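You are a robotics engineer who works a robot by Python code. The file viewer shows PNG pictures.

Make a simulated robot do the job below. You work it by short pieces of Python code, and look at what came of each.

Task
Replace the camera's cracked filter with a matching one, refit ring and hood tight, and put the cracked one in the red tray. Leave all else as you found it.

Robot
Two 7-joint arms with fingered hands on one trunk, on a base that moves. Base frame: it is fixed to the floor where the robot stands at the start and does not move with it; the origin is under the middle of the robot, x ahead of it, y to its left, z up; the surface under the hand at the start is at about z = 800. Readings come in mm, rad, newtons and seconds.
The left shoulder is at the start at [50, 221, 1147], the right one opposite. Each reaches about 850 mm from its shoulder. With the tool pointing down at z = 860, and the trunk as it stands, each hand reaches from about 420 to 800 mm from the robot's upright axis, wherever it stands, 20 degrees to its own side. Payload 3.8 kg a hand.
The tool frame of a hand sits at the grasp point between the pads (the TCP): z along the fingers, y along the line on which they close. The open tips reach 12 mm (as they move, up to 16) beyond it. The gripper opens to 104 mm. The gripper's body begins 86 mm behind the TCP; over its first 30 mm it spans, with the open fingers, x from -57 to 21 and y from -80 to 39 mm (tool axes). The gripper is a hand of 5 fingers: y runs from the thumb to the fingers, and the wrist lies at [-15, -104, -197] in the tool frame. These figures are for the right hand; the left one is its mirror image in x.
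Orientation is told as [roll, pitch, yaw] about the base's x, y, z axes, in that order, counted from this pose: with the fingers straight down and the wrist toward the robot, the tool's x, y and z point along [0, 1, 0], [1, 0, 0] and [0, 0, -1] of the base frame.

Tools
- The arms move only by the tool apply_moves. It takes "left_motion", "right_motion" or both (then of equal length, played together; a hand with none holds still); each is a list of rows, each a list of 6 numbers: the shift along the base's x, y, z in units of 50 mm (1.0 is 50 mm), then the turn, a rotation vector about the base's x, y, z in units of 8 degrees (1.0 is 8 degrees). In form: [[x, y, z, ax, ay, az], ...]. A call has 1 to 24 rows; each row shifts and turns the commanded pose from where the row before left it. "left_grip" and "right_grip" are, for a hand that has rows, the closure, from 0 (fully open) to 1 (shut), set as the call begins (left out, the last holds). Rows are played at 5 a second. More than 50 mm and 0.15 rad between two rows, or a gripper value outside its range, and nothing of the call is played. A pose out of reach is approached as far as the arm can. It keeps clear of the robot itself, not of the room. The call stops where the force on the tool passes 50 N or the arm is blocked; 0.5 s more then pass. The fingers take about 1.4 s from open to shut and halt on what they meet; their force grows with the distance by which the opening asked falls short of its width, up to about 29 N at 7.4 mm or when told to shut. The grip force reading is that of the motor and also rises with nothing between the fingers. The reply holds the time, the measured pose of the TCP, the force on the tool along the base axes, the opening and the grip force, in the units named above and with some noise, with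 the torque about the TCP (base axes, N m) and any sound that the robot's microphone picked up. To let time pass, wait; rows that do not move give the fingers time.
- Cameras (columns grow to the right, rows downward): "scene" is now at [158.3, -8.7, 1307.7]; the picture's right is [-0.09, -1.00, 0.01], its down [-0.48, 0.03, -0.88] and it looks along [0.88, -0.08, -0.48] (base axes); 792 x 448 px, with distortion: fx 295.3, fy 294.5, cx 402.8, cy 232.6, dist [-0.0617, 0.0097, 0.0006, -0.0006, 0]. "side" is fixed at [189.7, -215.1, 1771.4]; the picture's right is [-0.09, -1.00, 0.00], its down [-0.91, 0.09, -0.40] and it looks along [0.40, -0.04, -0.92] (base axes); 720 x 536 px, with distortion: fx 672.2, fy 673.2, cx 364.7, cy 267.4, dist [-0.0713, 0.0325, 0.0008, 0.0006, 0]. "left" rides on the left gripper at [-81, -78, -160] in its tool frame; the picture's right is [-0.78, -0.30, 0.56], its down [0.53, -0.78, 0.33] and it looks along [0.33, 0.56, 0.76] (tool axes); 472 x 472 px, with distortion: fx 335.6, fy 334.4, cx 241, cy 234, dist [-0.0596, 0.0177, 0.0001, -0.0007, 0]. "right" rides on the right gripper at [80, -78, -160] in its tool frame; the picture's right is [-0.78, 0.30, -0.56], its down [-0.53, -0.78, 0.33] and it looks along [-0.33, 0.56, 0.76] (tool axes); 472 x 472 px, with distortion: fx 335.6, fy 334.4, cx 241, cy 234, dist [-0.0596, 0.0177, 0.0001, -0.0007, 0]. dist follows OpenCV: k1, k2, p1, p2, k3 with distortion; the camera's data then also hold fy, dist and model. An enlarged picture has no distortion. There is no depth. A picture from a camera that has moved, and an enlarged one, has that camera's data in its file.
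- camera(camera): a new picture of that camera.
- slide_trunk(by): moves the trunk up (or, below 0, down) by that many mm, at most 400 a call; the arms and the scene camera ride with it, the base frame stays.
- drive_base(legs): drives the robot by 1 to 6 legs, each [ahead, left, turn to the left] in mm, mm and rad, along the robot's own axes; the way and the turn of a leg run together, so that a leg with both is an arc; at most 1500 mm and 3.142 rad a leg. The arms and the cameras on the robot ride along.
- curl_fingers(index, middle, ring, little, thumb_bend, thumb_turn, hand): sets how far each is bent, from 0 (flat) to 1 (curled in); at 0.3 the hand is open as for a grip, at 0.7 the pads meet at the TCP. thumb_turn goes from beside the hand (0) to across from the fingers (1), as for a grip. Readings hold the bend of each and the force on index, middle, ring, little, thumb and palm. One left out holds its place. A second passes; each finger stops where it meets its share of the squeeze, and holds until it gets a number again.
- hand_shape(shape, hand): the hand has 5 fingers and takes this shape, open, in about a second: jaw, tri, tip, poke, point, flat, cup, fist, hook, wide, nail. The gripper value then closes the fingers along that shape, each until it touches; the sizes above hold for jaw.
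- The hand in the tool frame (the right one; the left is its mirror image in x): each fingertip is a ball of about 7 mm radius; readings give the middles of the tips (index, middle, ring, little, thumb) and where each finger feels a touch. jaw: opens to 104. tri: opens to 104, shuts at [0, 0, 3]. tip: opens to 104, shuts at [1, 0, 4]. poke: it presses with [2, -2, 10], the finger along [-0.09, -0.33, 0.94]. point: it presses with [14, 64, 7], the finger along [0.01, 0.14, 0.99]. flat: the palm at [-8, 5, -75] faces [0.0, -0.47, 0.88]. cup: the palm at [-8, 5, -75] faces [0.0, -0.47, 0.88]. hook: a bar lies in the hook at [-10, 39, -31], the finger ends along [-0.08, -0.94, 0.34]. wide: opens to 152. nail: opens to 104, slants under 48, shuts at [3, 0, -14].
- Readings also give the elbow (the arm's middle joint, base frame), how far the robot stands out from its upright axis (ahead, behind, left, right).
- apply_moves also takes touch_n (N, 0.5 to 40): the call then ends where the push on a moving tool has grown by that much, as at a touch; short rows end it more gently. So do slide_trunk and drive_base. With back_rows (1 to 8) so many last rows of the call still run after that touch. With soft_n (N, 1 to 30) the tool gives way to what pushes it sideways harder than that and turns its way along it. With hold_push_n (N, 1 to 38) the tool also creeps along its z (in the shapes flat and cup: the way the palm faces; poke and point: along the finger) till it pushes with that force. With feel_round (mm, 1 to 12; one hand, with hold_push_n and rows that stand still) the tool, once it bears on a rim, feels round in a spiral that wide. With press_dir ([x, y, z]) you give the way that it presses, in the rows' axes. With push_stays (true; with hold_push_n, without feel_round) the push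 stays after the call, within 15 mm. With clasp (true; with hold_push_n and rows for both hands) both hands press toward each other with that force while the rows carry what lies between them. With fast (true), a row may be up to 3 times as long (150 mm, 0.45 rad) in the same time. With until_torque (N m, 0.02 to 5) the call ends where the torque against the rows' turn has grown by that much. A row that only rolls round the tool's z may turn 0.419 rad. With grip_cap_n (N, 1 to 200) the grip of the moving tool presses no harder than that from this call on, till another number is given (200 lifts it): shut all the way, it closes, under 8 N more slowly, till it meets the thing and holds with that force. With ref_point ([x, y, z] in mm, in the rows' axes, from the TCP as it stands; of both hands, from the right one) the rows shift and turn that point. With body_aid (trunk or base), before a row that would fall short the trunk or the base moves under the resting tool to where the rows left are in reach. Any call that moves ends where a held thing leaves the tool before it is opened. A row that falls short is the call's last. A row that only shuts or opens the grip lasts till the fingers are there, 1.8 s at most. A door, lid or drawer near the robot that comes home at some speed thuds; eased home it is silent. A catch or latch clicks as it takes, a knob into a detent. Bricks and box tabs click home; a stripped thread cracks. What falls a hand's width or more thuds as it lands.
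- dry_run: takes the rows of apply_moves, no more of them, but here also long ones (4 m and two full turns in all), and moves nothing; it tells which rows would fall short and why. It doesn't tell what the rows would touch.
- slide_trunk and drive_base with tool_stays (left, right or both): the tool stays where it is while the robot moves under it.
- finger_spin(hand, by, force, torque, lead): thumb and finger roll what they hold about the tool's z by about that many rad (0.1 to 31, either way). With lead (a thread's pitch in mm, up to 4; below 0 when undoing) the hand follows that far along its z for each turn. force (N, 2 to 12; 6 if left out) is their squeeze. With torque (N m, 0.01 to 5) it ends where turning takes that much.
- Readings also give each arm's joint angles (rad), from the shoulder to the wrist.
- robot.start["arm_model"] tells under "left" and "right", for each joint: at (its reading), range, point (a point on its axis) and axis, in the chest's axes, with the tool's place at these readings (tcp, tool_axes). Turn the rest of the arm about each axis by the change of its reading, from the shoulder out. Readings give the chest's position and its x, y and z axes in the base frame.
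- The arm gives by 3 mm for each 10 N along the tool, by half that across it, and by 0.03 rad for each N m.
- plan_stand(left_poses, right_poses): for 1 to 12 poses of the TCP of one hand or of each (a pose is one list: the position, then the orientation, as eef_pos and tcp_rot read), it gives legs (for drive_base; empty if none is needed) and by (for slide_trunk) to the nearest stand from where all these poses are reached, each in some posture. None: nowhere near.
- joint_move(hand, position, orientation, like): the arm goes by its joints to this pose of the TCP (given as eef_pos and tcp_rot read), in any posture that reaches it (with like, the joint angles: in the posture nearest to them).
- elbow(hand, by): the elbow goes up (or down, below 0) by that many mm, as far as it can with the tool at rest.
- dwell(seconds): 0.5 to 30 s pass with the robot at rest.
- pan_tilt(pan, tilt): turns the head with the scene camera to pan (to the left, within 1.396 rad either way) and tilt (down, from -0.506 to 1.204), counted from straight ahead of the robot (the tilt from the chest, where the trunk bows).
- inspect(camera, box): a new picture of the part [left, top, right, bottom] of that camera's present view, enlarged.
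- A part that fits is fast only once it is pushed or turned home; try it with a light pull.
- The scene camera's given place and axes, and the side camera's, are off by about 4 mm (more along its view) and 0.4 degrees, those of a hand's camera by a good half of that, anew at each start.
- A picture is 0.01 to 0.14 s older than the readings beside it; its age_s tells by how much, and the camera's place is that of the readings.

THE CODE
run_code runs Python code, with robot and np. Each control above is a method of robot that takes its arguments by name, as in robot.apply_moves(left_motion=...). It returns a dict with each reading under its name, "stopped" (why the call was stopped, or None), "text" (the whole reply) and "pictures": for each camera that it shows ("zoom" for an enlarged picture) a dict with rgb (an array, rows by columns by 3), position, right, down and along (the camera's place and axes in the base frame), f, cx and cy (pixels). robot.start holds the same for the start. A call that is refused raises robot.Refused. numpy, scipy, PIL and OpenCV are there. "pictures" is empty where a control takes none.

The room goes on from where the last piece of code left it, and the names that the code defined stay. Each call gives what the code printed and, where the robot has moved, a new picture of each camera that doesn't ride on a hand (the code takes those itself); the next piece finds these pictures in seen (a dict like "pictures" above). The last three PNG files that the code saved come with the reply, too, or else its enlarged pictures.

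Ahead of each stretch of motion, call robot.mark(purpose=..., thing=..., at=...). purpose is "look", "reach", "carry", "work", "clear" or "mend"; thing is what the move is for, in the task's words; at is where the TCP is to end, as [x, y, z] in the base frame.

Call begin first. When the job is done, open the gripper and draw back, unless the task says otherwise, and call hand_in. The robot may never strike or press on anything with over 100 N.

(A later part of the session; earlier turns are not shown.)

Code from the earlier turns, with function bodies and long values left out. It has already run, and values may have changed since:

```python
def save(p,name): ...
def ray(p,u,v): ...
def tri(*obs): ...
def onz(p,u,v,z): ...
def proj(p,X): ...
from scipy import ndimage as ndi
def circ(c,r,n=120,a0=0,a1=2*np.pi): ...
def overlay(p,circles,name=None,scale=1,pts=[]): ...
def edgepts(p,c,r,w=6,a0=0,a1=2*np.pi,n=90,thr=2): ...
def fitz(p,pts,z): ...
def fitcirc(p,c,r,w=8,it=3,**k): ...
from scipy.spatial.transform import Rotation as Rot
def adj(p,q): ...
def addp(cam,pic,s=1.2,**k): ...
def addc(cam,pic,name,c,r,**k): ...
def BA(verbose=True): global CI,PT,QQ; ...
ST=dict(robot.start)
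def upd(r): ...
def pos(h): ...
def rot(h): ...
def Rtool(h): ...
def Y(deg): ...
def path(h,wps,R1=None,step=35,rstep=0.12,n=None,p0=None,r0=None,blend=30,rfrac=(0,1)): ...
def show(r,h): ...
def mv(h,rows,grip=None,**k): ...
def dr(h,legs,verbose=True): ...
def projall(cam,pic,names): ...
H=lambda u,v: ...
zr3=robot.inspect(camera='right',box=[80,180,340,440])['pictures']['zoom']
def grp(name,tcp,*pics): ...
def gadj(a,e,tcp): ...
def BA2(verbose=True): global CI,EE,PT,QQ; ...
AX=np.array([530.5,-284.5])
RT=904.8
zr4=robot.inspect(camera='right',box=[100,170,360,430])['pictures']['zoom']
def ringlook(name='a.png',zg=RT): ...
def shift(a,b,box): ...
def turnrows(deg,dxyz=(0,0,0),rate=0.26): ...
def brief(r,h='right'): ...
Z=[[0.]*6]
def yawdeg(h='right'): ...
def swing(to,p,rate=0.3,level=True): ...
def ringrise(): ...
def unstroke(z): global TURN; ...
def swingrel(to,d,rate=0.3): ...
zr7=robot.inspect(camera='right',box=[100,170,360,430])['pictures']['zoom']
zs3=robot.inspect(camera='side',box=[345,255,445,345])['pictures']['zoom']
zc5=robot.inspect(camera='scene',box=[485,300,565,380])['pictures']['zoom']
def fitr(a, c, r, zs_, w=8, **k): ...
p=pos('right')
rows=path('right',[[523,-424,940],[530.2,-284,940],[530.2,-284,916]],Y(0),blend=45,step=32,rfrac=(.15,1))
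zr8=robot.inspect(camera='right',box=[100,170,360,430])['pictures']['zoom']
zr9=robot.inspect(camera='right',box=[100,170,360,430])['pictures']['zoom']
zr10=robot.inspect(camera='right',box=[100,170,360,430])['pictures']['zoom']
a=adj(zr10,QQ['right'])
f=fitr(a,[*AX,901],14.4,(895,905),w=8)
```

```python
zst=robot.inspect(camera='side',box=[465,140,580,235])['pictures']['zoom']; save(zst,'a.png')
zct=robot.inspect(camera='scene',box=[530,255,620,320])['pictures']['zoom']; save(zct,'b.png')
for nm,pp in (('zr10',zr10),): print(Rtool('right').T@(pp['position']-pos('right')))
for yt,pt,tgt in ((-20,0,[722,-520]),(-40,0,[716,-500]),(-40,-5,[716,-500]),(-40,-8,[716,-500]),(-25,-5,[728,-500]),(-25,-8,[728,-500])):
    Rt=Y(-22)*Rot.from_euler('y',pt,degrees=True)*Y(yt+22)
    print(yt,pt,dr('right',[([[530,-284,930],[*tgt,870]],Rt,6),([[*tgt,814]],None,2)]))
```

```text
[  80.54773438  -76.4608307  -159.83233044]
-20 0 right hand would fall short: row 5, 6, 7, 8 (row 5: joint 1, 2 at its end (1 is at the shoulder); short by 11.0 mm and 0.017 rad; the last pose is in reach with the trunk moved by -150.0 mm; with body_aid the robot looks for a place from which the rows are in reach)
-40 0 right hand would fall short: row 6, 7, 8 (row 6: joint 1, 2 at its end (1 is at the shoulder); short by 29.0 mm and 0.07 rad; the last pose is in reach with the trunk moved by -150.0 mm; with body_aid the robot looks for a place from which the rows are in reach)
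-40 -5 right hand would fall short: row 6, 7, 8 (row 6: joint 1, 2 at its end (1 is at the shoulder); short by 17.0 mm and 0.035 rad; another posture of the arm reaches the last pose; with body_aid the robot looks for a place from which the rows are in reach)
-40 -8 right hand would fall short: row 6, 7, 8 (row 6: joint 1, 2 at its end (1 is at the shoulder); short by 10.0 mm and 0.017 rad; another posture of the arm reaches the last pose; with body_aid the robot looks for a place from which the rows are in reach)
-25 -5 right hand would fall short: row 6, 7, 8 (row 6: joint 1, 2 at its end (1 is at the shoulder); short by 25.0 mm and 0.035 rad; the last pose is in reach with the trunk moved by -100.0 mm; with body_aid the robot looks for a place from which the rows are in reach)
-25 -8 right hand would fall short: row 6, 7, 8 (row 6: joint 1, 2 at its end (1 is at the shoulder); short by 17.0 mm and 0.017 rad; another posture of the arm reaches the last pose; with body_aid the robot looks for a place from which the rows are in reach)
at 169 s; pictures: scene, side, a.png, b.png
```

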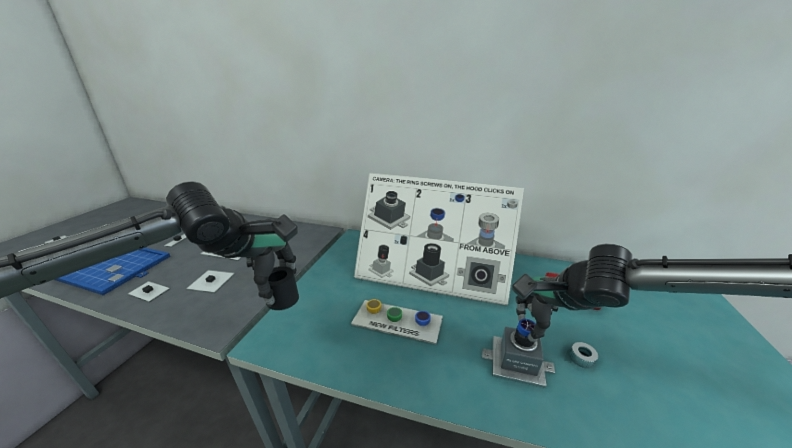

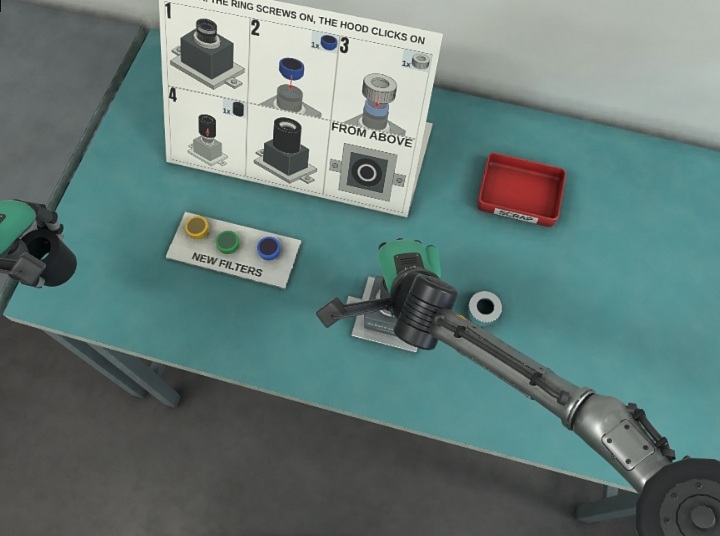

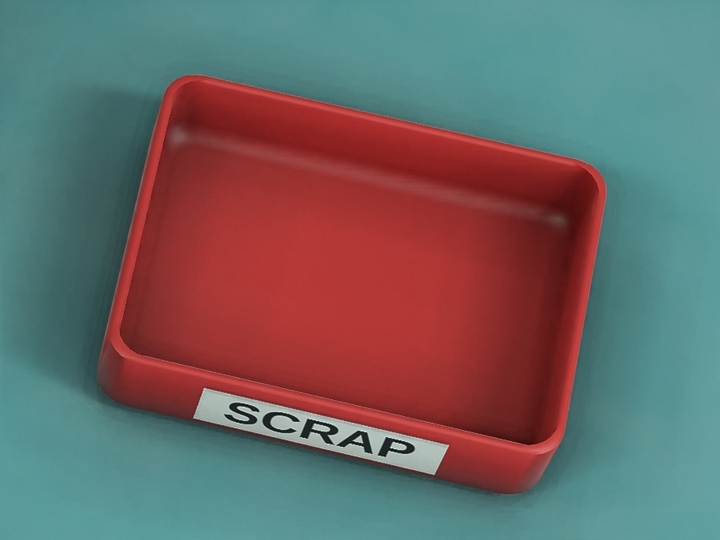

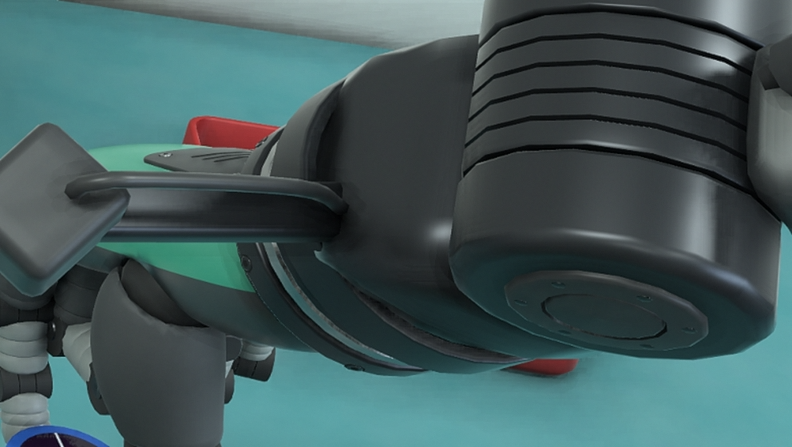

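```python
a=adj(zst,QQ['side'])
for z in (822,826): print([onz(a,u,v,z).round().tolist() for u,v in [(176,80),(602,168),(551,447),(116,349)]])
print([onz(a,u,v,798).round().tolist() for u,v in [(96,398),(532,497)]])
print(ST['right_joint angles'],ST['right_elbow'])
for yt,tgt in ((-20,[720,-515]),(-20,[728,-500]),(-35,[718,-505]),(-10,[725,-505]),(0,[725,-505])):
  for z in (900,940):
    print(yt,tgt,z,dr('right',[([[530,-284,935],[*tgt,z]],Y(yt),8)]))
```

```text
[[789.0, -478.0, 822.0], [747.0, -596.0, 822.0], [658.0, -562.0, 822.0], [701.0, -445.0, 822.0]]
[[786.0, -477.0, 826.0], [744.0, -594.0, 826.0], [656.0, -561.0, 826.0], [699.0, -444.0, 826.0]]
[[698.0, -443.0, 798.0], [654.0, -562.0, 798.0]]
[-0.693, 2.07, 0.539, 1.993, 1.105, -0.703, 1.114] [179.7, -467.6, 1233.1]
-20 [720, -515] 900 right hand would fall short: row 7, 8 (row 7: joint 1, 2 at its end (1 is at the shoulder); short by 5.0 mm and 0.0 rad; the last pose is in reach with the trunk moved by -50.0 mm; with body_aid the robot looks for a place from which the rows are in reach)
-20 [720, -515] 940 right hand would fall short: row 8 (row 8: joint 1, 2 at its end (1 is at the shoulder); short by 16.0 mm and 0.017 rad; the last pose is in reach with the trunk moved by -50.0 mm; with body_aid the robot looks for a place from which the rows are in reach)
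-20 [728, -500] 900 right hand would fall short: row 7, 8 (row 7: joint 1, 2 at its end (1 is at the shoulder); short by 8.0 mm and 0.0 rad; the last pose is in reach with the trunk moved by -50.0 mm; with body_aid the robot looks for a place from which the rows are in reach)
-20 [728, -500] 940 right hand would fall short: row 8 (row 8: joint 1, 2 at its end (1 is at the shoulder); short by 19.0 mm and 0.017 rad; the last pose is in reach with the trunk moved by -50.0 mm; with body_aid the robot looks for a place from which the rows are in reach)
-35 [718, -505] 900 right hand would fall short: row 8 (row 8: joint 1, 2 at its end (1 is at the shoulder); short by 22.0 mm and 0.035 rad; another posture of the arm reaches the last pose; with body_aid the robot looks for a place from which the rows are in reach)
-35 [718, -505] 940 right hand would fall short: row 8 (row 8: joint 1, 2 at its end (1 is at the shoulder); short by 11.0 mm and 0.017 rad; another posture of the arm reaches the last pose; with body_aid the robot looks for a place from which the rows are in reach)
-10 [725, -505] 900 right hand would fall short: row 7, 8 (row 7: joint 1, 2 at its end (1 is at the shoulder); short by 11.0 mm and 0.0 rad; the last pose is in reach with the trunk moved by -50.0 mm; with body_aid the robot looks for a place from which the rows are in reach)
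-10 [725, -505] 940 right hand would fall short: row 8 (row 8: joint 1, 2 at its end (1 is at the shoulder); short by 22.0 mm and 0.017 rad; the last pose is in reach with the trunk moved by -50.0 mm; with body_aid the robot looks for a place from which the rows are in reach)
0 [725, -505] 900 right hand would fall short: row 7, 8 (row 7: joint 1, 2, 5 at its end (1 is at the shoulder); short by 20.0 mm and 0.0 rad; the last pose is in reach with the trunk moved by -100.0 mm; with body_aid the robot looks for a place from which the rows are in reach)
0 [725, -505] 940 right hand would fall short: row 7, 8 (row 7: joint 1, 2, 5 at its end (1 is at the shoulder); short by 10.0 mm and 0.0 rad; the last pose is in reach with the trunk moved by -100.0 mm; with body_aid the robot looks for a place from which the rows are in reach)
at 169 s; pictures: scene, side
```

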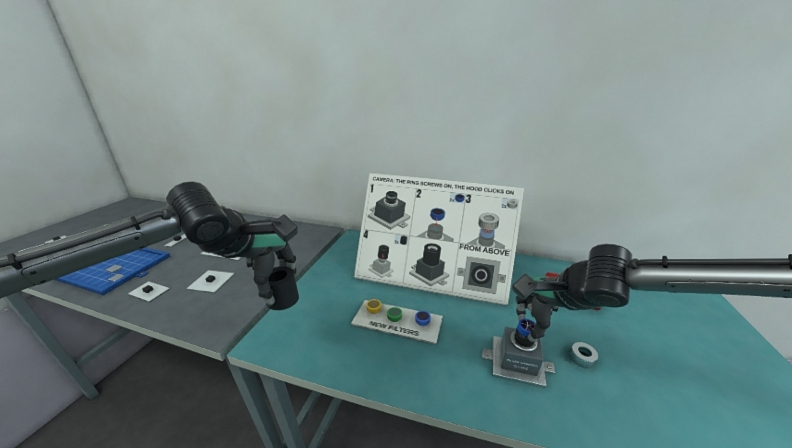

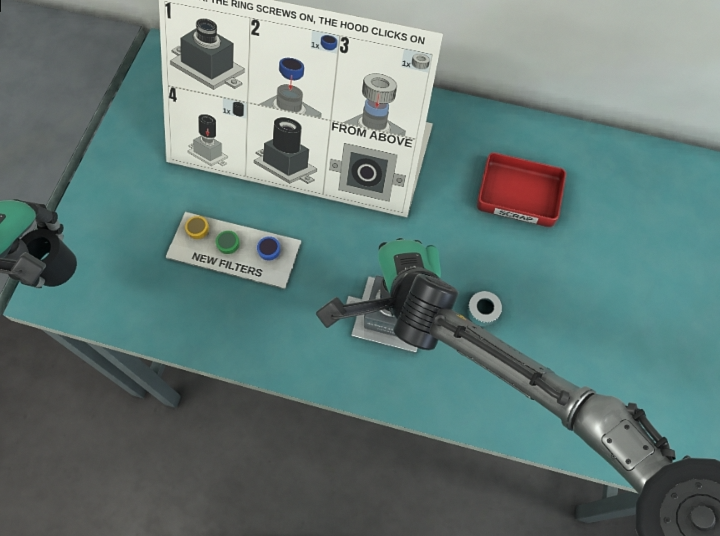

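```python
robot.mark(purpose='carry',thing='cracked filter',at=[720,-515,814])
r=brief(robot.apply_moves(right_motion=[[0,0,.06,0,0,0],[0,0,.1,0,0,0],[0,0,.14,0,0,0],[0,0,.2,0,0,0]]))
zr11=robot.inspect(camera='right',box=[100,170,360,430])['pictures']['zoom']; save(zr11,'a.png')
zc6=robot.inspect(camera='scene',box=[485,290,565,370])['pictures']['zoom']; save(zc6,'b.png')
for tgt in ([705,-508,990],[695,-505,990],[685,-500,990]):
    print(tgt,dr('right',[([tgt],Y(-25),10)]))
```

```text
170.5 None [531.4, -282.2, 924.2] [0.006, -0.002, 0.004] F [-0.5, 0.5, -0.5] None T [0.0, -0.01, -0.01] open 31.5 [7.9, 0.0, 0.0, 0.1, 8.0, 0.0] [[0.3, 22.8, 3.9], [-0.1, -22.7, 2.8]] ["right joints allow a turn about the tool's z of: [2.094, -2.443]"]
[705, -508, 990] every row is in reach
[695, -505, 990] every row is in reach
[685, -500, 990] every row is in reach
at 171 s; pictures: scene, side, a.png, b.png
```

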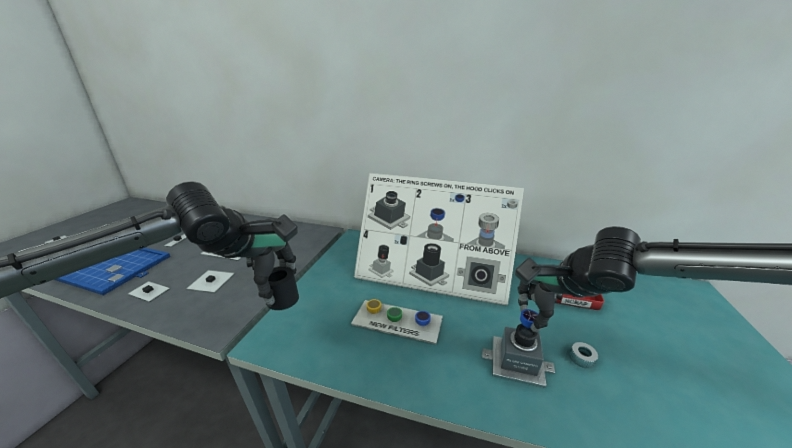

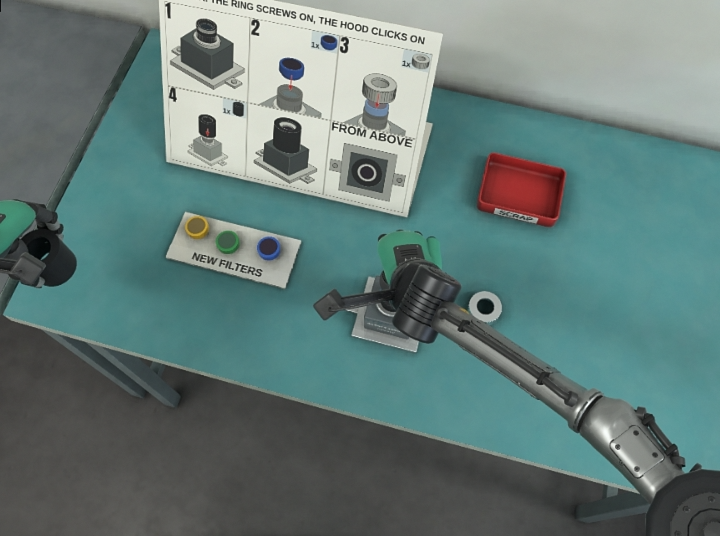

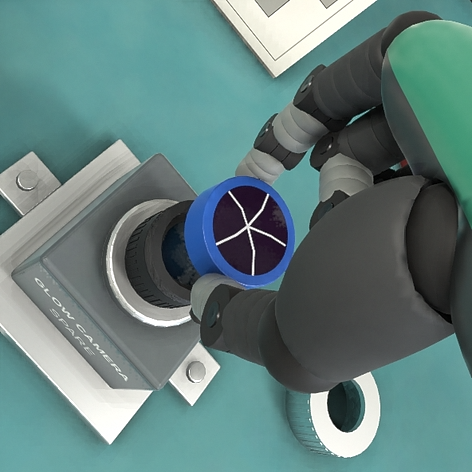

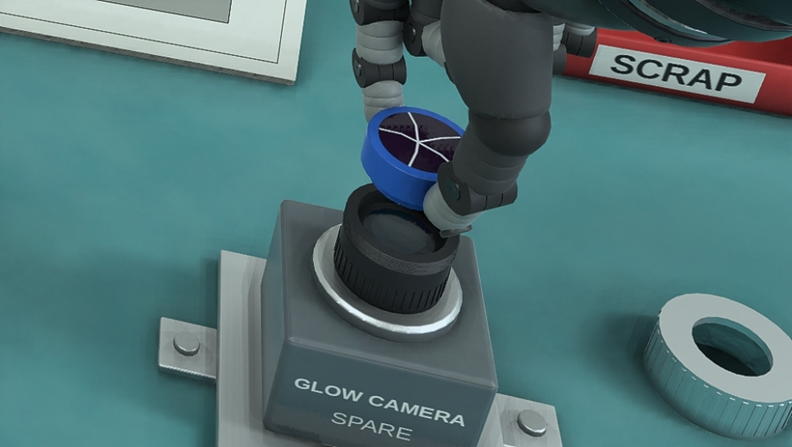

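```python
r=brief(robot.apply_moves(right_motion=path('right',[[703,-507,990]],Y(-25),step=38)))
r=brief(robot.slide_trunk(by=-135,tool_stays='left'))
print(ST['left_eef_pos'],ST['left_tcp_rot'],ST['left_finger forces'],ST['left_joint angles'],ST['chest position'],ST['right_joint angles'])
zr12=robot.camera(camera='right')['pictures']['right']; overlay(adj(zr12,QQ['right']),[([721,-517,800],18)],'a.png',2)
print(dr('right',[([[723,-515,840]],Y(-30),3),([[723,-515,810]],None,2)]))
```

```text
173.0 None [702.9, -507.9, 989.3] [-0.006, 0.001, -0.437] F [0.0, 1.2, -0.3] None T [-0.03, 0.01, -0.02] open 32.1 [8.0, 0.0, 0.1, 0.1, 8.0, 0.0] [[0.3, 22.8, 3.9], [-0.1, -22.7, 2.8]] ["right joints allow a turn about the tool's z of: [0.349, -0.175]"]
175.8 None [701.0, -508.1, 857.6] [-0.004, 0.002, -0.438] F [0.3, 0.2, 0.6] None T [-0.02, 0.03, -0.02] open 32.1 [7.9, 0.0, 0.0, 0.0, 7.9, 0.0] [[0.3, 22.8, 3.9], [-0.1, -22.7, 2.8]] []
[594.9, 180.4, 971.0] [-0.002, 0.0, -0.173] [15.7, 12.8, 0.1, 0.0, 26.7, 0.0] [2.112, 0.939, -1.281, 1.827, 1.372, -1.484, 0.71] [69.7, -0.6, 1002.6] [-0.623, 2.199, 0.745, 1.098, 1.688, -0.885, 0.559]
every row is in reach
at 176 s; pictures: scene, side, a.png
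```

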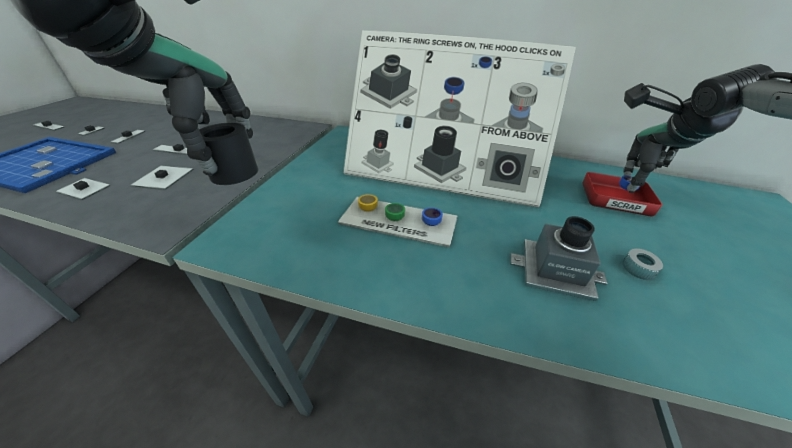

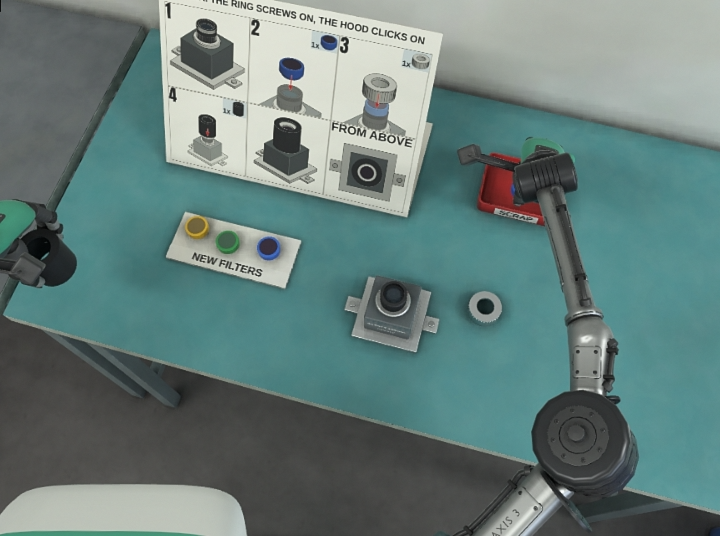

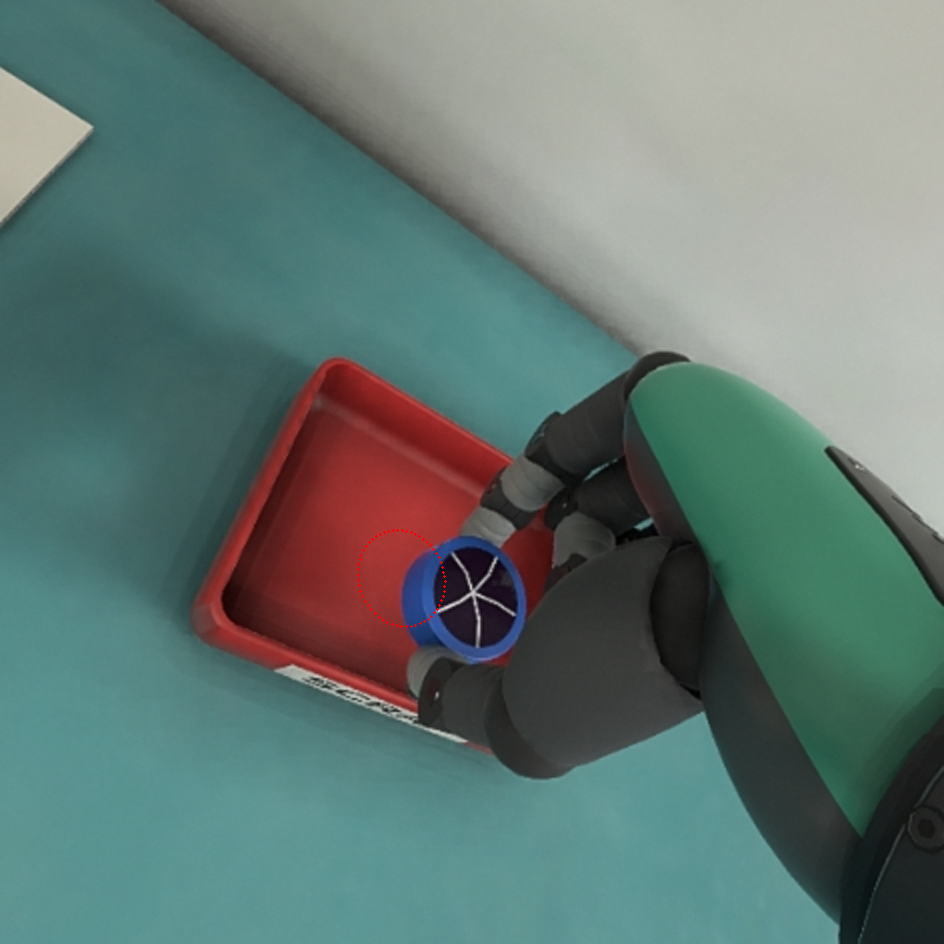

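```python
a=adj(zr12,QQ['right'])
print([onz(a,*H(u,v),825).round().tolist() for u,v in [(335,359),(215,620),(500,455),(420,708)]])
cen=np.array([721.5,-519.]); 
rows=path('right',[[723,-519,845],[723,-519,826]],Y(-42),n=5,blend=15)
print(robot.dry_run(right_motion=rows+[[0,0,-.3,0,0,0]])['text'].split('\n')[0])
```

```text
[[790.0, -479.0, 825.0], [699.0, -446.0, 825.0], [766.0, -547.0, 825.0], [674.0, -509.0, 825.0]]
every row is in reach
at 176 s; pictures: scene, side
```

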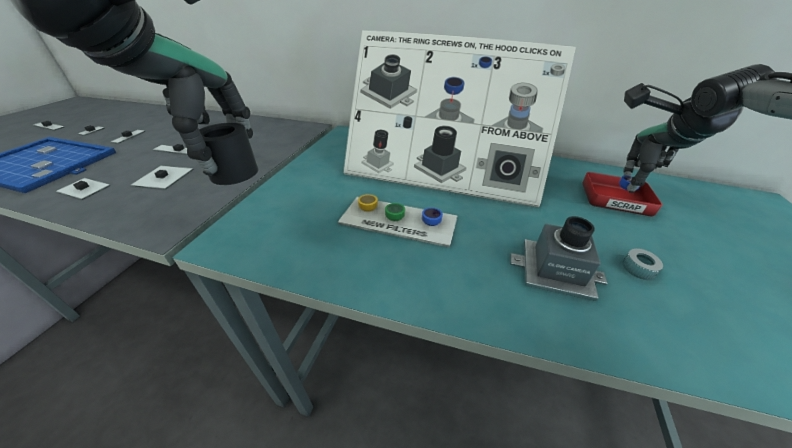

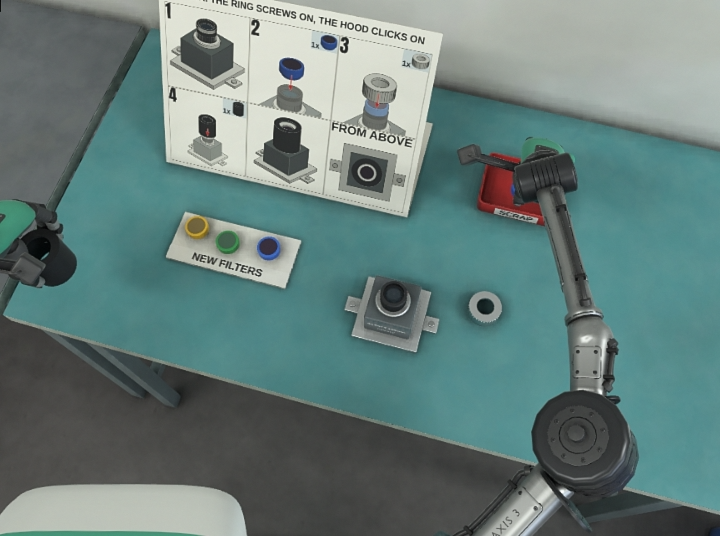

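```python
r=brief(robot.apply_moves(right_motion=path('right',[[724,-520,845],[724,-520,826]],Y(-42),n=5,blend=15)))
r=brief(robot.apply_moves(right_motion=[[0,0,-.06,0,0,0]]*7,touch_n=2))
zr13=robot.inspect(camera='right',box=[80,150,380,450])['pictures']['zoom']; save(zr13,'a.png')
z=robot.inspect(camera='scene',box=[570,135,690,225])['pictures']['zoom']; save(z,'b.png')
zcb=robot.inspect(camera='scene',box=[375,185,465,245])['pictures']['zoom']; save(zcb,'c.png')
zsb=robot.inspect(camera='side',box=[200,205,320,295])['pictures']['zoom']
zsbar=robot.inspect(camera='side',box=[345,255,445,345])['pictures']['zoom']
zcbar=robot.inspect(camera='scene',box=[530,205,620,285])['pictures']['zoom']
```

```text
177.3 None [725.3, -520.7, 822.1] [-0.005, -0.004, -0.734] F [0.2, 0.2, 0.0] None T [0.02, -0.02, 0.02] open 30.8 [7.7, 0.0, 0.0, 0.0, 7.8, 0.0] [[0.3, 22.8, 3.9], [-0.1, -22.7, 2.8]] ["right joints allow a turn about the tool's z of: [0.524, -0.873]"]
178.6 stopped in row 4 (right hand): the force on the tool changed by as much as was asked; the commanded pose now lies on the row's line, as far along as the tool got [725.0, -518.6, 818.2] [-0.005, -0.004, -0.732] F [0.1, -0.1, -0.2] None T [0.01, -0.04, 0.02] open 30.9 [7.8, 0.0, 0.1, 0.1, 7.8, 0.1] [[0.3, 22.8, 3.9], [-0.9, -22.8, 3.3]] ["right joints allow a turn about the tool's z of: [0.524, -0.873]", "stopped in row 4 (right hand): the force on the tool changed by as much as was asked; the commanded pose now lies on the row's line, as far along as the tool got"]
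at 179 s; pictures: scene, side, a.png, b.png, c.png
```

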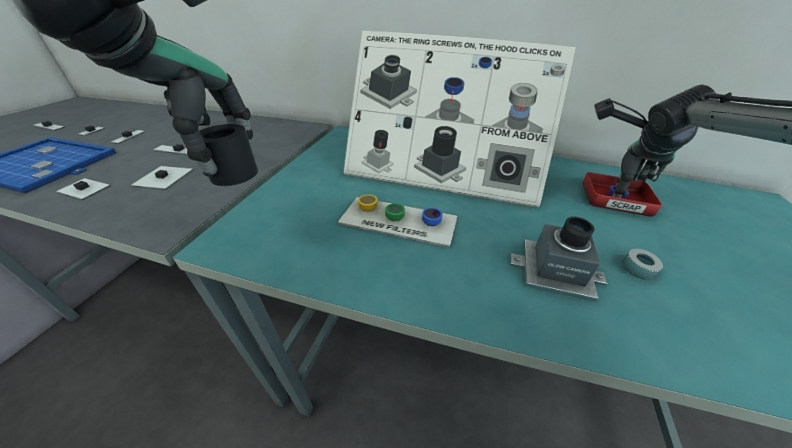

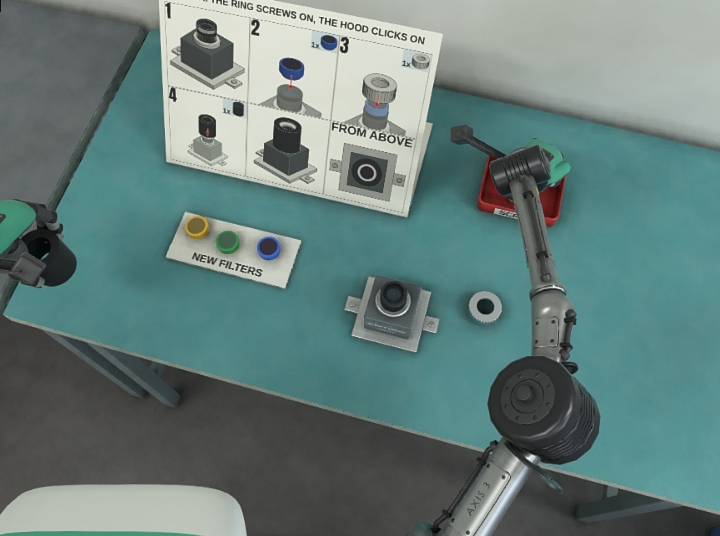

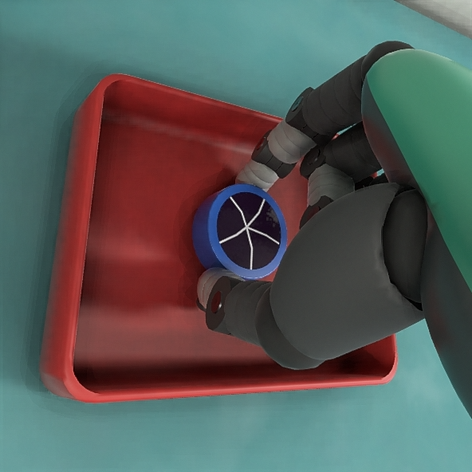

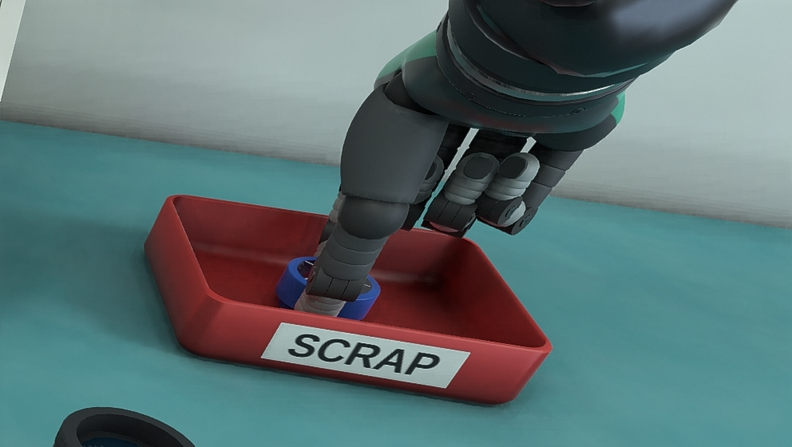

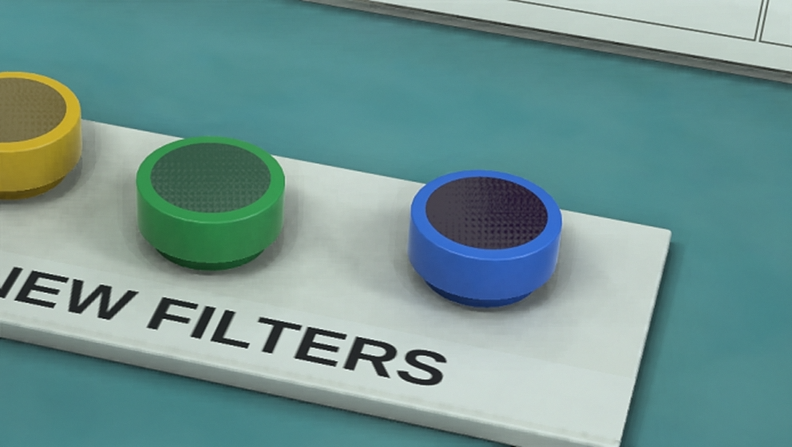

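```python
S=adj(seen['side'],QQ['side']); Cc=adj(seen['scene'],QQ['scene'])
print('card BR',tri((S,408,216),(Cc,541,206)),'TR',tri((S,443,35),(Cc,575,47)),'BL',tri((S,165,162),(Cc,344,174)))
a=adj(zcb,QQ['scene']); b=adj(zsb,QQ['side'])
for z in (822,824,826): print(fitcirc(a,onz(a,486,212,z),14.4,w=6),fitcirc(b,onz(b,410,251,z),14.4,w=6))
cb=fitcirc(a,onz(a,486,212,825),14.4,w=6)[0]
overlay(a,[(cb,18),(cb-[0,0,12.5],18),(cb-[0,0,18.5],14.5)],'a.png')
overlay(adj(zsbar,QQ['side']),[([*AX,889.5],19),([*AX,889.5],15)],'b.png'); overlay(adj(zcbar,QQ['scene']),[([*AX,889.5],19),([*AX,889.5],15)],'c.png');
```

```text
card BR (array([ 692.4, -329.7,  806.3]), [1.3, 1.3]) TR (array([ 829.7, -378.6, 1065.9]), [0.9, 0.9]) BL (array([838.7,  66.6, 802.4]), [2.1, 2.1])
(array([ 654.08, -104.07,  822.  ]), np.float64(14.53), np.float64(0.07), 90) (array([ 653.06, -103.33,  822.  ]), np.float64(14.45), np.float64(0.01), 90)
(array([ 651.38, -103.45,  824.  ]), np.float64(14.43), np.float64(0.07), 90) (array([ 652.08, -103.56,  824.  ]), np.float64(14.42), np.float64(0.01), 90)
(array([ 648.69, -102.83,  826.  ]), np.float64(14.34), np.float64(0.06), 90) (array([ 651.1, -103.8,  826. ]), np.float64(14.39), np.float64(0.01), 90)
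at 179 s; pictures: a.png, b.png, c.png
```

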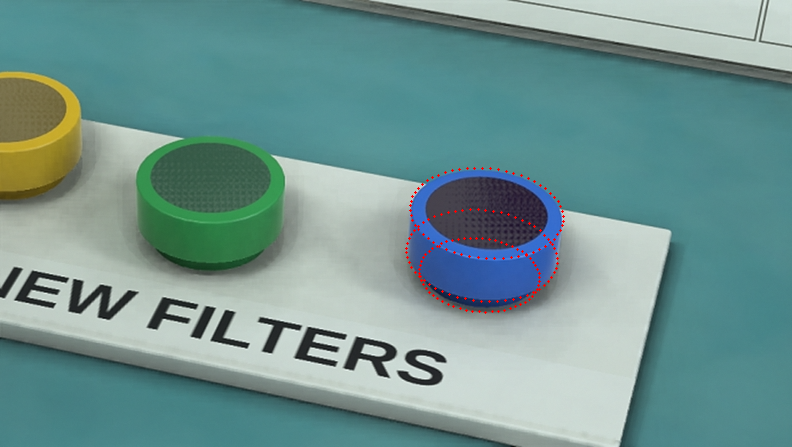

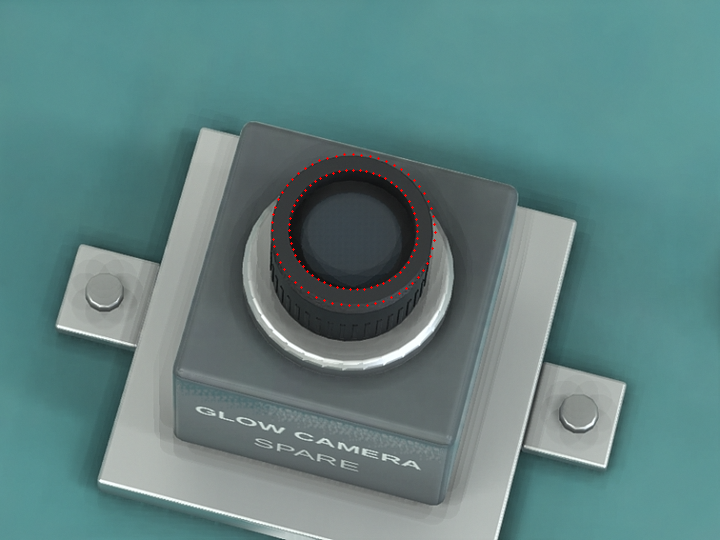

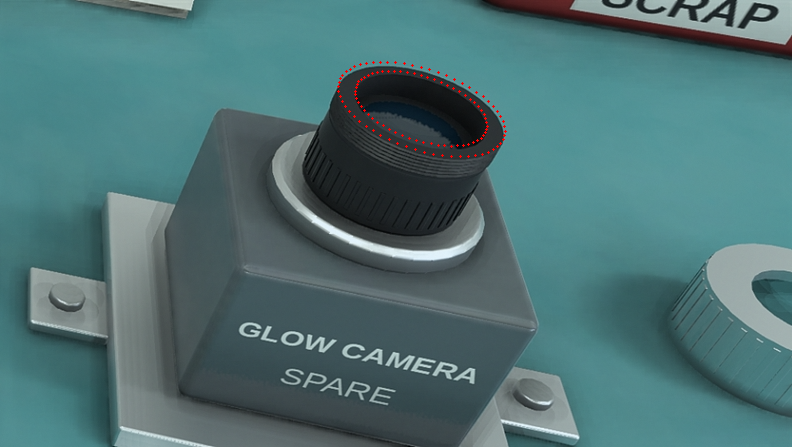

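```python
robot.mark(purpose='clear',thing='cracked filter',at=[725,-519,870])
brief(robot.apply_moves(right_motion=Z,right_grip=0.57))
robot.mark(purpose='reach',thing='matching filter',at=[652,-103.6,821.5])
rows=path('right',[[724,-519,895],[622,-370,925],[652,-103.6,895],[652,-103.6,843]],Y(0),blend=45,step=38,rfrac=(.1,.9))
print(len(rows),robot.dry_run(right_motion=rows)['text'].split('\n')[0])
r=brief(robot.apply_moves(right_motion=rows))
zr14=robot.inspect(camera='right',box=[100,170,360,430])['pictures']['zoom']
a=adj(zr14,QQ['right']); f=fitr(a,[652,-103.6,823.5],14.4,(820,826),w=14); print(f,pos('right'))
overlay(a,[([652,-103.6,823.5],14.4)],'a.png',2);
z=robot.inspect(camera='side',box=[465,140,580,235])['pictures']['zoom']; save(z,'b.png')
```

```text
180.1 None [723.3, -518.7, 819.0] [-0.005, -0.004, -0.732] F [-0.3, 0.9, -0.2] [-0.05, 0.23, 0.05] T [0.0, -0.02, 0.02] open 44.6 [0.0, 0.1, 0.0, 0.0, 0.0, 0.0] [[-0.1, 29.6, 3.8], [0.2, -30.6, 3.2]] ["right joints allow a turn about the tool's z of: [0.524, -0.873]"]
17 every row is in reach
184.1 None [649.0, -103.6, 843.8] [0.007, -0.002, -0.005] F [0.7, -1.2, -0.7] None T [0.0, 0.02, -0.01] open 44.7 [0.0, 0.0, 0.0, 0.1, 0.1, 0.1] [[-0.1, 29.6, 3.8], [0.2, -30.6, 3.2]] ["right joints allow a turn about the tool's z of: [0.349, -1.396]"]
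(array([647.13, -95.76, 840.98,  14.4 ]), np.float64(0.19), 66) [ 649.  -103.6  843.8]
at 184 s; pictures: scene, side, a.png, b.png
```

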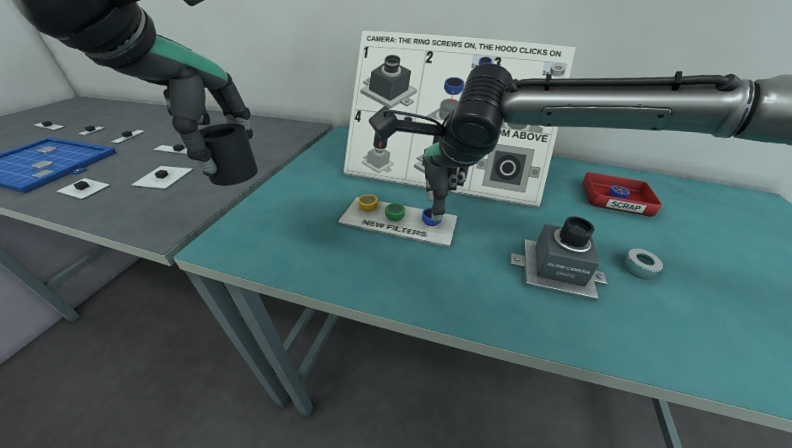

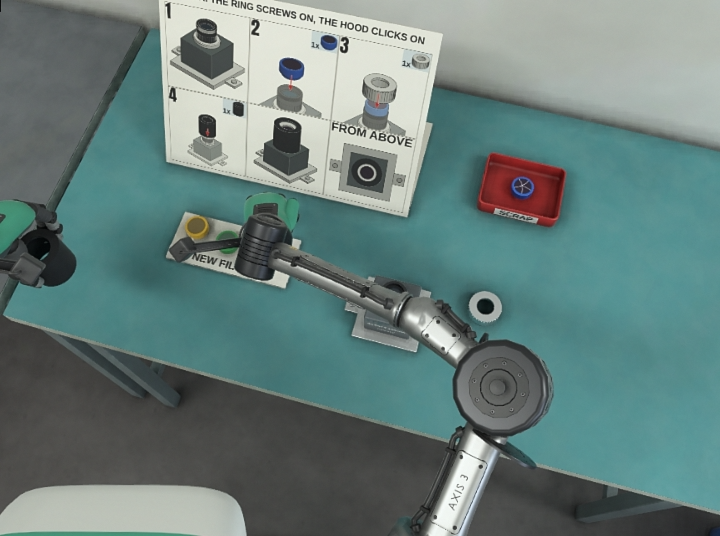

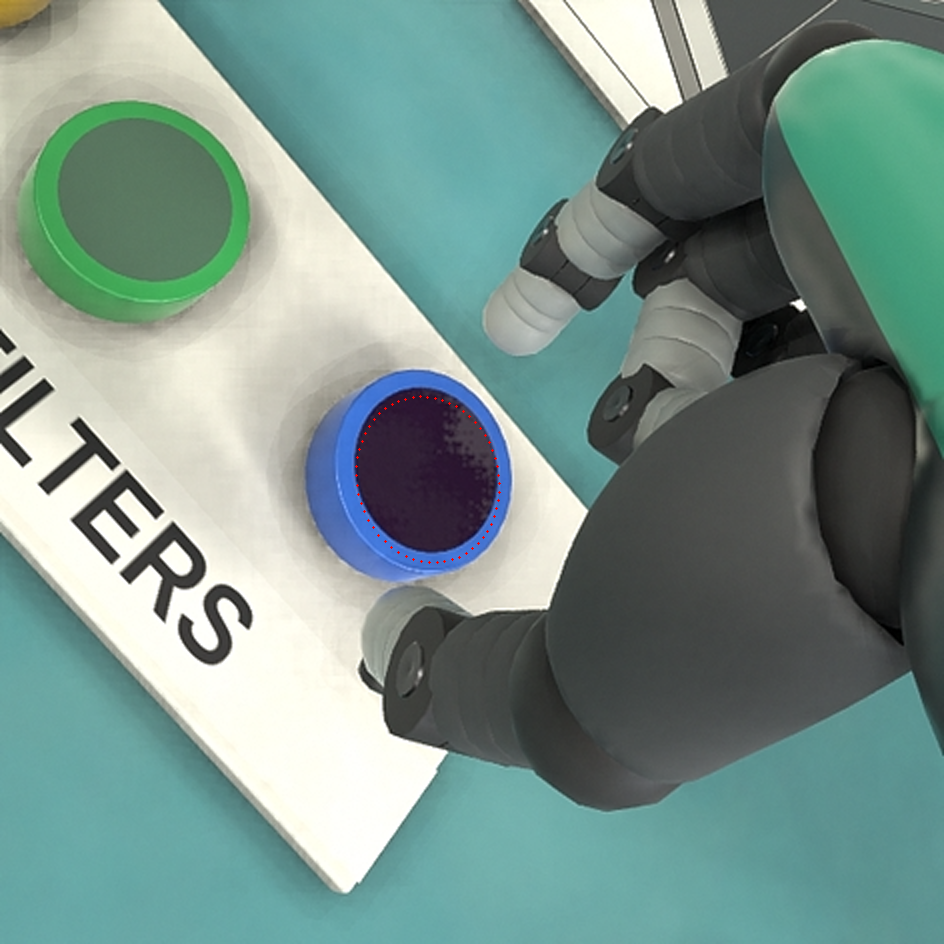

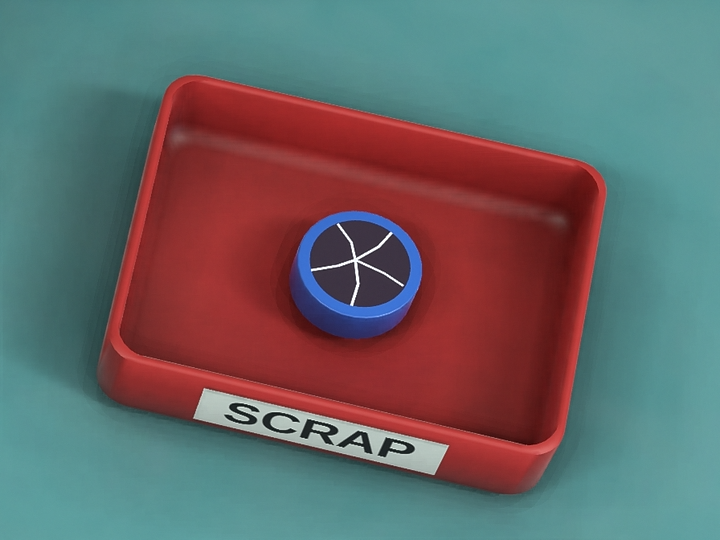

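```python
def camframe(a,X): return np.stack([a['right'],a['down'],a['along']])@(np.array(X)-a['position'])
def fromcam(a,c): return a['position']+np.stack([a['right'],a['down'],a['along']],1)@c
a10=adj(zr10,QQ['right']); f10=fitr(a10,[531.7,-285.5,902.5],14.4,(895,905),w=3); CF=camframe(a10,f10[0][:3]); print(f10,CF)
a=adj(zr14,QQ['right']); f=fitr(a,onz(a,*H(427,470),823.5),14.4,(820,826),w=3); print(f,pos('right'))
print('shift to match the old grasp',f[0][:3]-fromcam(a,CF))
# radii in the earlier views with z fixed by the fixed cameras
print(fitcirc(a,onz(a,*H(427,470),823.5),14.4,w=3))
print(fitcirc(a10,[531.7,-285.5,901.2],14.4,w=5))
```

```text
(array([ 531.75, -285.54,  902.47,   14.4 ]), np.float64(0.07), 90) [ -1.45600379  36.3444736  190.94180916]
(array([ 653.46, -102.71,  823.33,   14.4 ]), np.float64(0.08), 90) [ 649.  -103.6  843.8]
shift to match the old grasp [  1.57366014   1.78072266 -22.33411636]
(array([ 653.39, -102.63,  823.5 ]), np.float64(14.39), np.float64(0.08), 90)
(array([ 532.37, -286.2 ,  901.2 ]), np.float64(14.52), np.float64(0.08), 90)
at 184 s; pictures: none, as the robot has not moved
```

```python
r=brief(robot.apply_moves(right_motion=path('right',[pos('right')+[1.7,1.5,-22.0]],Y(0),n=3),right_grip=0.52))
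def inhand(name='a.png',c0=None):
    z=robot.inspect(camera='right',box=[100,170,360,430])['pictures']['zoom']; a=adj(z,QQ['right'])
    c=fromcam(a,CF) if c0 is None else c0
    best=None
    f=fitr(a,c,14.4,(c[2]-4,c[2]+4),w=7); overlay(a,[(f[0][:3],14.4)],name,2)
    print('filter',f,'off ref',(f[0][:3]-fromcam(a,CF)).round(2)); return z,f[0][:3]
z,c=inhand()
```

```text
185.7 None [654.8, -102.6, 821.7] [-0.001, 0.0, 0.005] F [-0.5, 1.1, 0.6] None T [-0.05, 0.0, 0.01] open 49.7 [0.0, 0.1, 0.0, 0.1, 0.1, 0.0] [[0.3, 31.9, 3.7], [0.5, -33.3, 2.8]] ["right joints allow a turn about the tool's z of: [0.175, -1.396]"]
filter (array([ 654.36, -102.42,  826.23,   14.4 ]), np.float64(0.28), 45) off ref [-1.27  0.4   0.96]
at 186 s; pictures: scene, side, a.png
```

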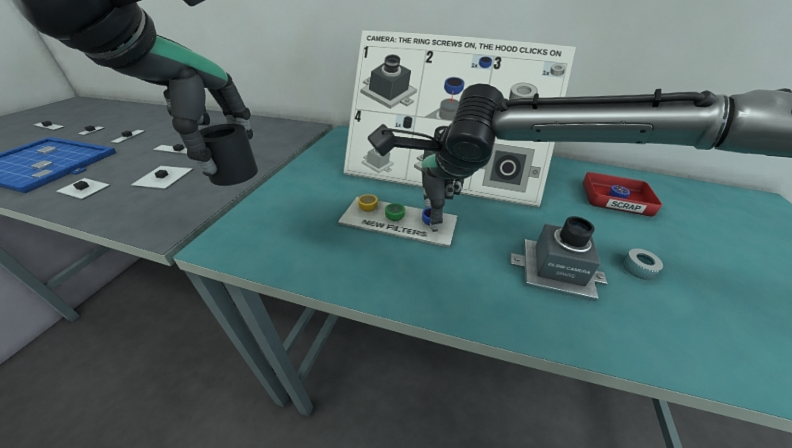

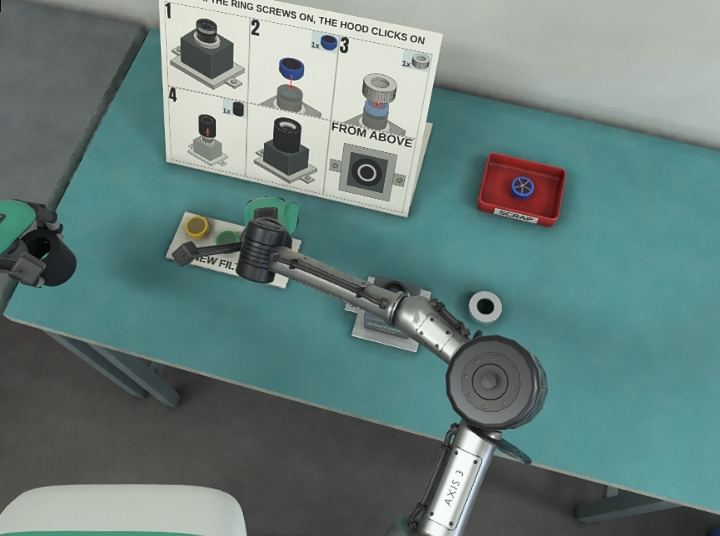

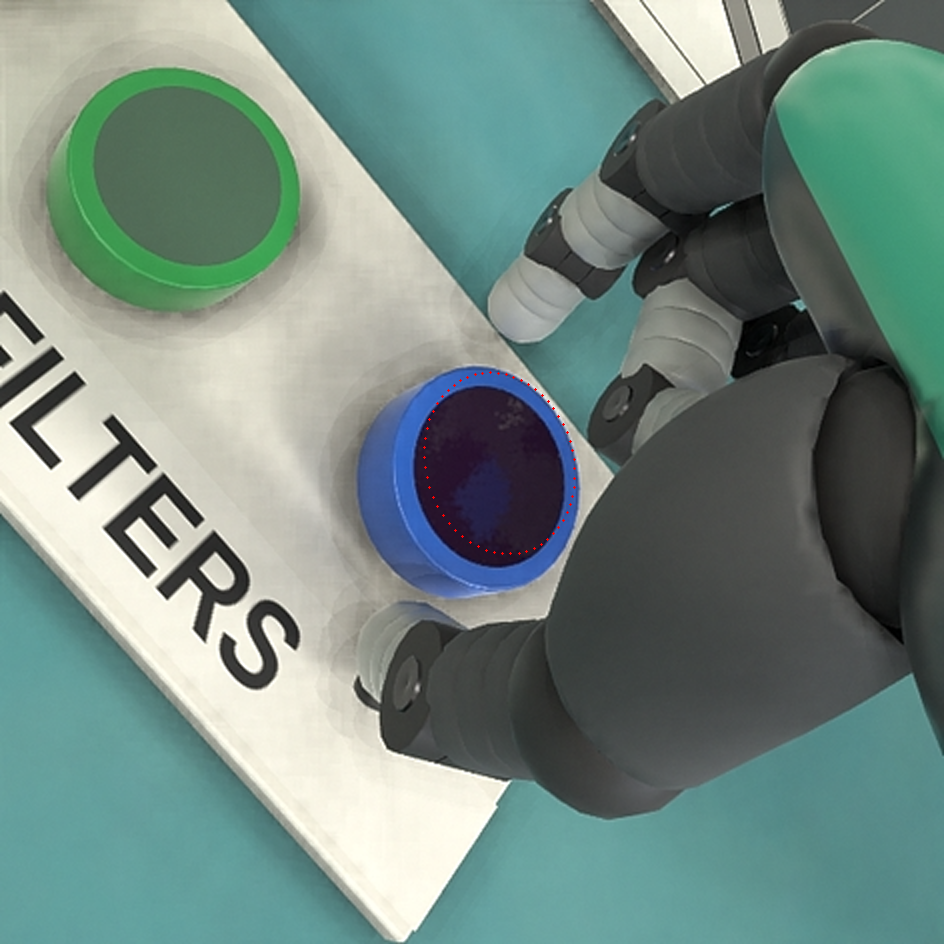

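```python
def glass(a,seed,r=14.4):
    im=a['rgb'].astype(float); im=ndi.gaussian_filter(im,(.8,.8,0))
    u0,v0=seed; pts=[]
    B=im[...,2]-0.6*im[...,0]+0.5*im[...,1]
    for t in np.linspace(0,2*np.pi,120,endpoint=False):
        s=np.arange(26,58,.2); uu=u0+s*np.cos(t); vv=v0+s*np.sin(t)
        val=ndi.map_coordinates(im[...,2]-im[...,0],[vv,uu],order=1)
        g=val[5:]-val[:-5]; 
        i=np.argmax(g)
        if g[i]>8: pts.append([uu[i]+.5*np.cos(t),vv[i]+.5*np.sin(t)])
    pts=np.array(pts); z0=fromcam(a,CF)[2]; out=[]
    for z in (z0-5,z0+5):
        q,e=fitz(a,pts,z); out.append([*q[:2],z,q[2]])
    out=np.array(out); f=(r-out[0,3])/(out[1,3]-out[0,3]); return (out[0]+f*(out[1]-out[0]))[:3].round(2),round(e,2),len(pts)
g10=glass(a10,H(501,458)); print(g10); CF=camframe(a10,g10[0])
a=adj(z,QQ['right']); g=glass(a,H(489,476)); print(g,(g[0]-fromcam(a,CF)).round(2))
a=adj(zr14,QQ['right']); print(glass(a,H(427,470)))
```

```text
(array([ 531.75, -285.54,  902.53]), np.float64(0.06), 120)
(array([ 652.57, -102.66,  823.8 ]), np.float64(0.04), 120) [-3.06  0.16 -1.53]
(array([ 653.41, -102.64,  823.45]), np.float64(0.05), 120)
at 186 s; pictures: none, as the robot has not moved
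```

```python
r=brief(robot.apply_moves(right_motion=[[-1.8/50,0,-1.0/50,0,0,0],[0]*6,[0]*6,[0]*6,[0]*6,[0]*6],right_grip=1.0,grip_cap_n=10))
def inhand(name='a.png',seed=H(501,460)):
    z=robot.inspect(camera='right',box=[100,170,360,430])['pictures']['zoom']; a=adj(z,QQ['right'])
    g=glass(a,seed); overlay(a,[(g[0],14.4)],name,2)
    print('filter',g,'off ref',(g[0]-fromcam(a,CF)).round(2)); return z,g[0]
z,c=inhand(); print(ST.get('right_touch'))
```

```text
187.3 None [652.8, -102.0, 819.2] [-0.001, 0.002, 0.005] F [-0.2, -0.9, -0.8] [-0.35, -0.07, -0.05] T [0.0, 0.0, 0.0] open 31.6 [8.9, 0.0, 0.1, 0.1, 9.0, 0.0] [[1.4, 21.6, 4.1], [0.2, -23.3, 3.1]] ["right joints allow a turn about the tool's z of: [0.175, -1.396]"]
filter (array([ 653.7 , -103.53,  822.37]), np.float64(0.04), 120) off ref [-0.13  1.01 -0.17]
[[0.2, 18.4, 4.5], None, None, None, [-0.2, -18.5, 2.9]]
at 187 s; pictures: scene, side, a.png
```

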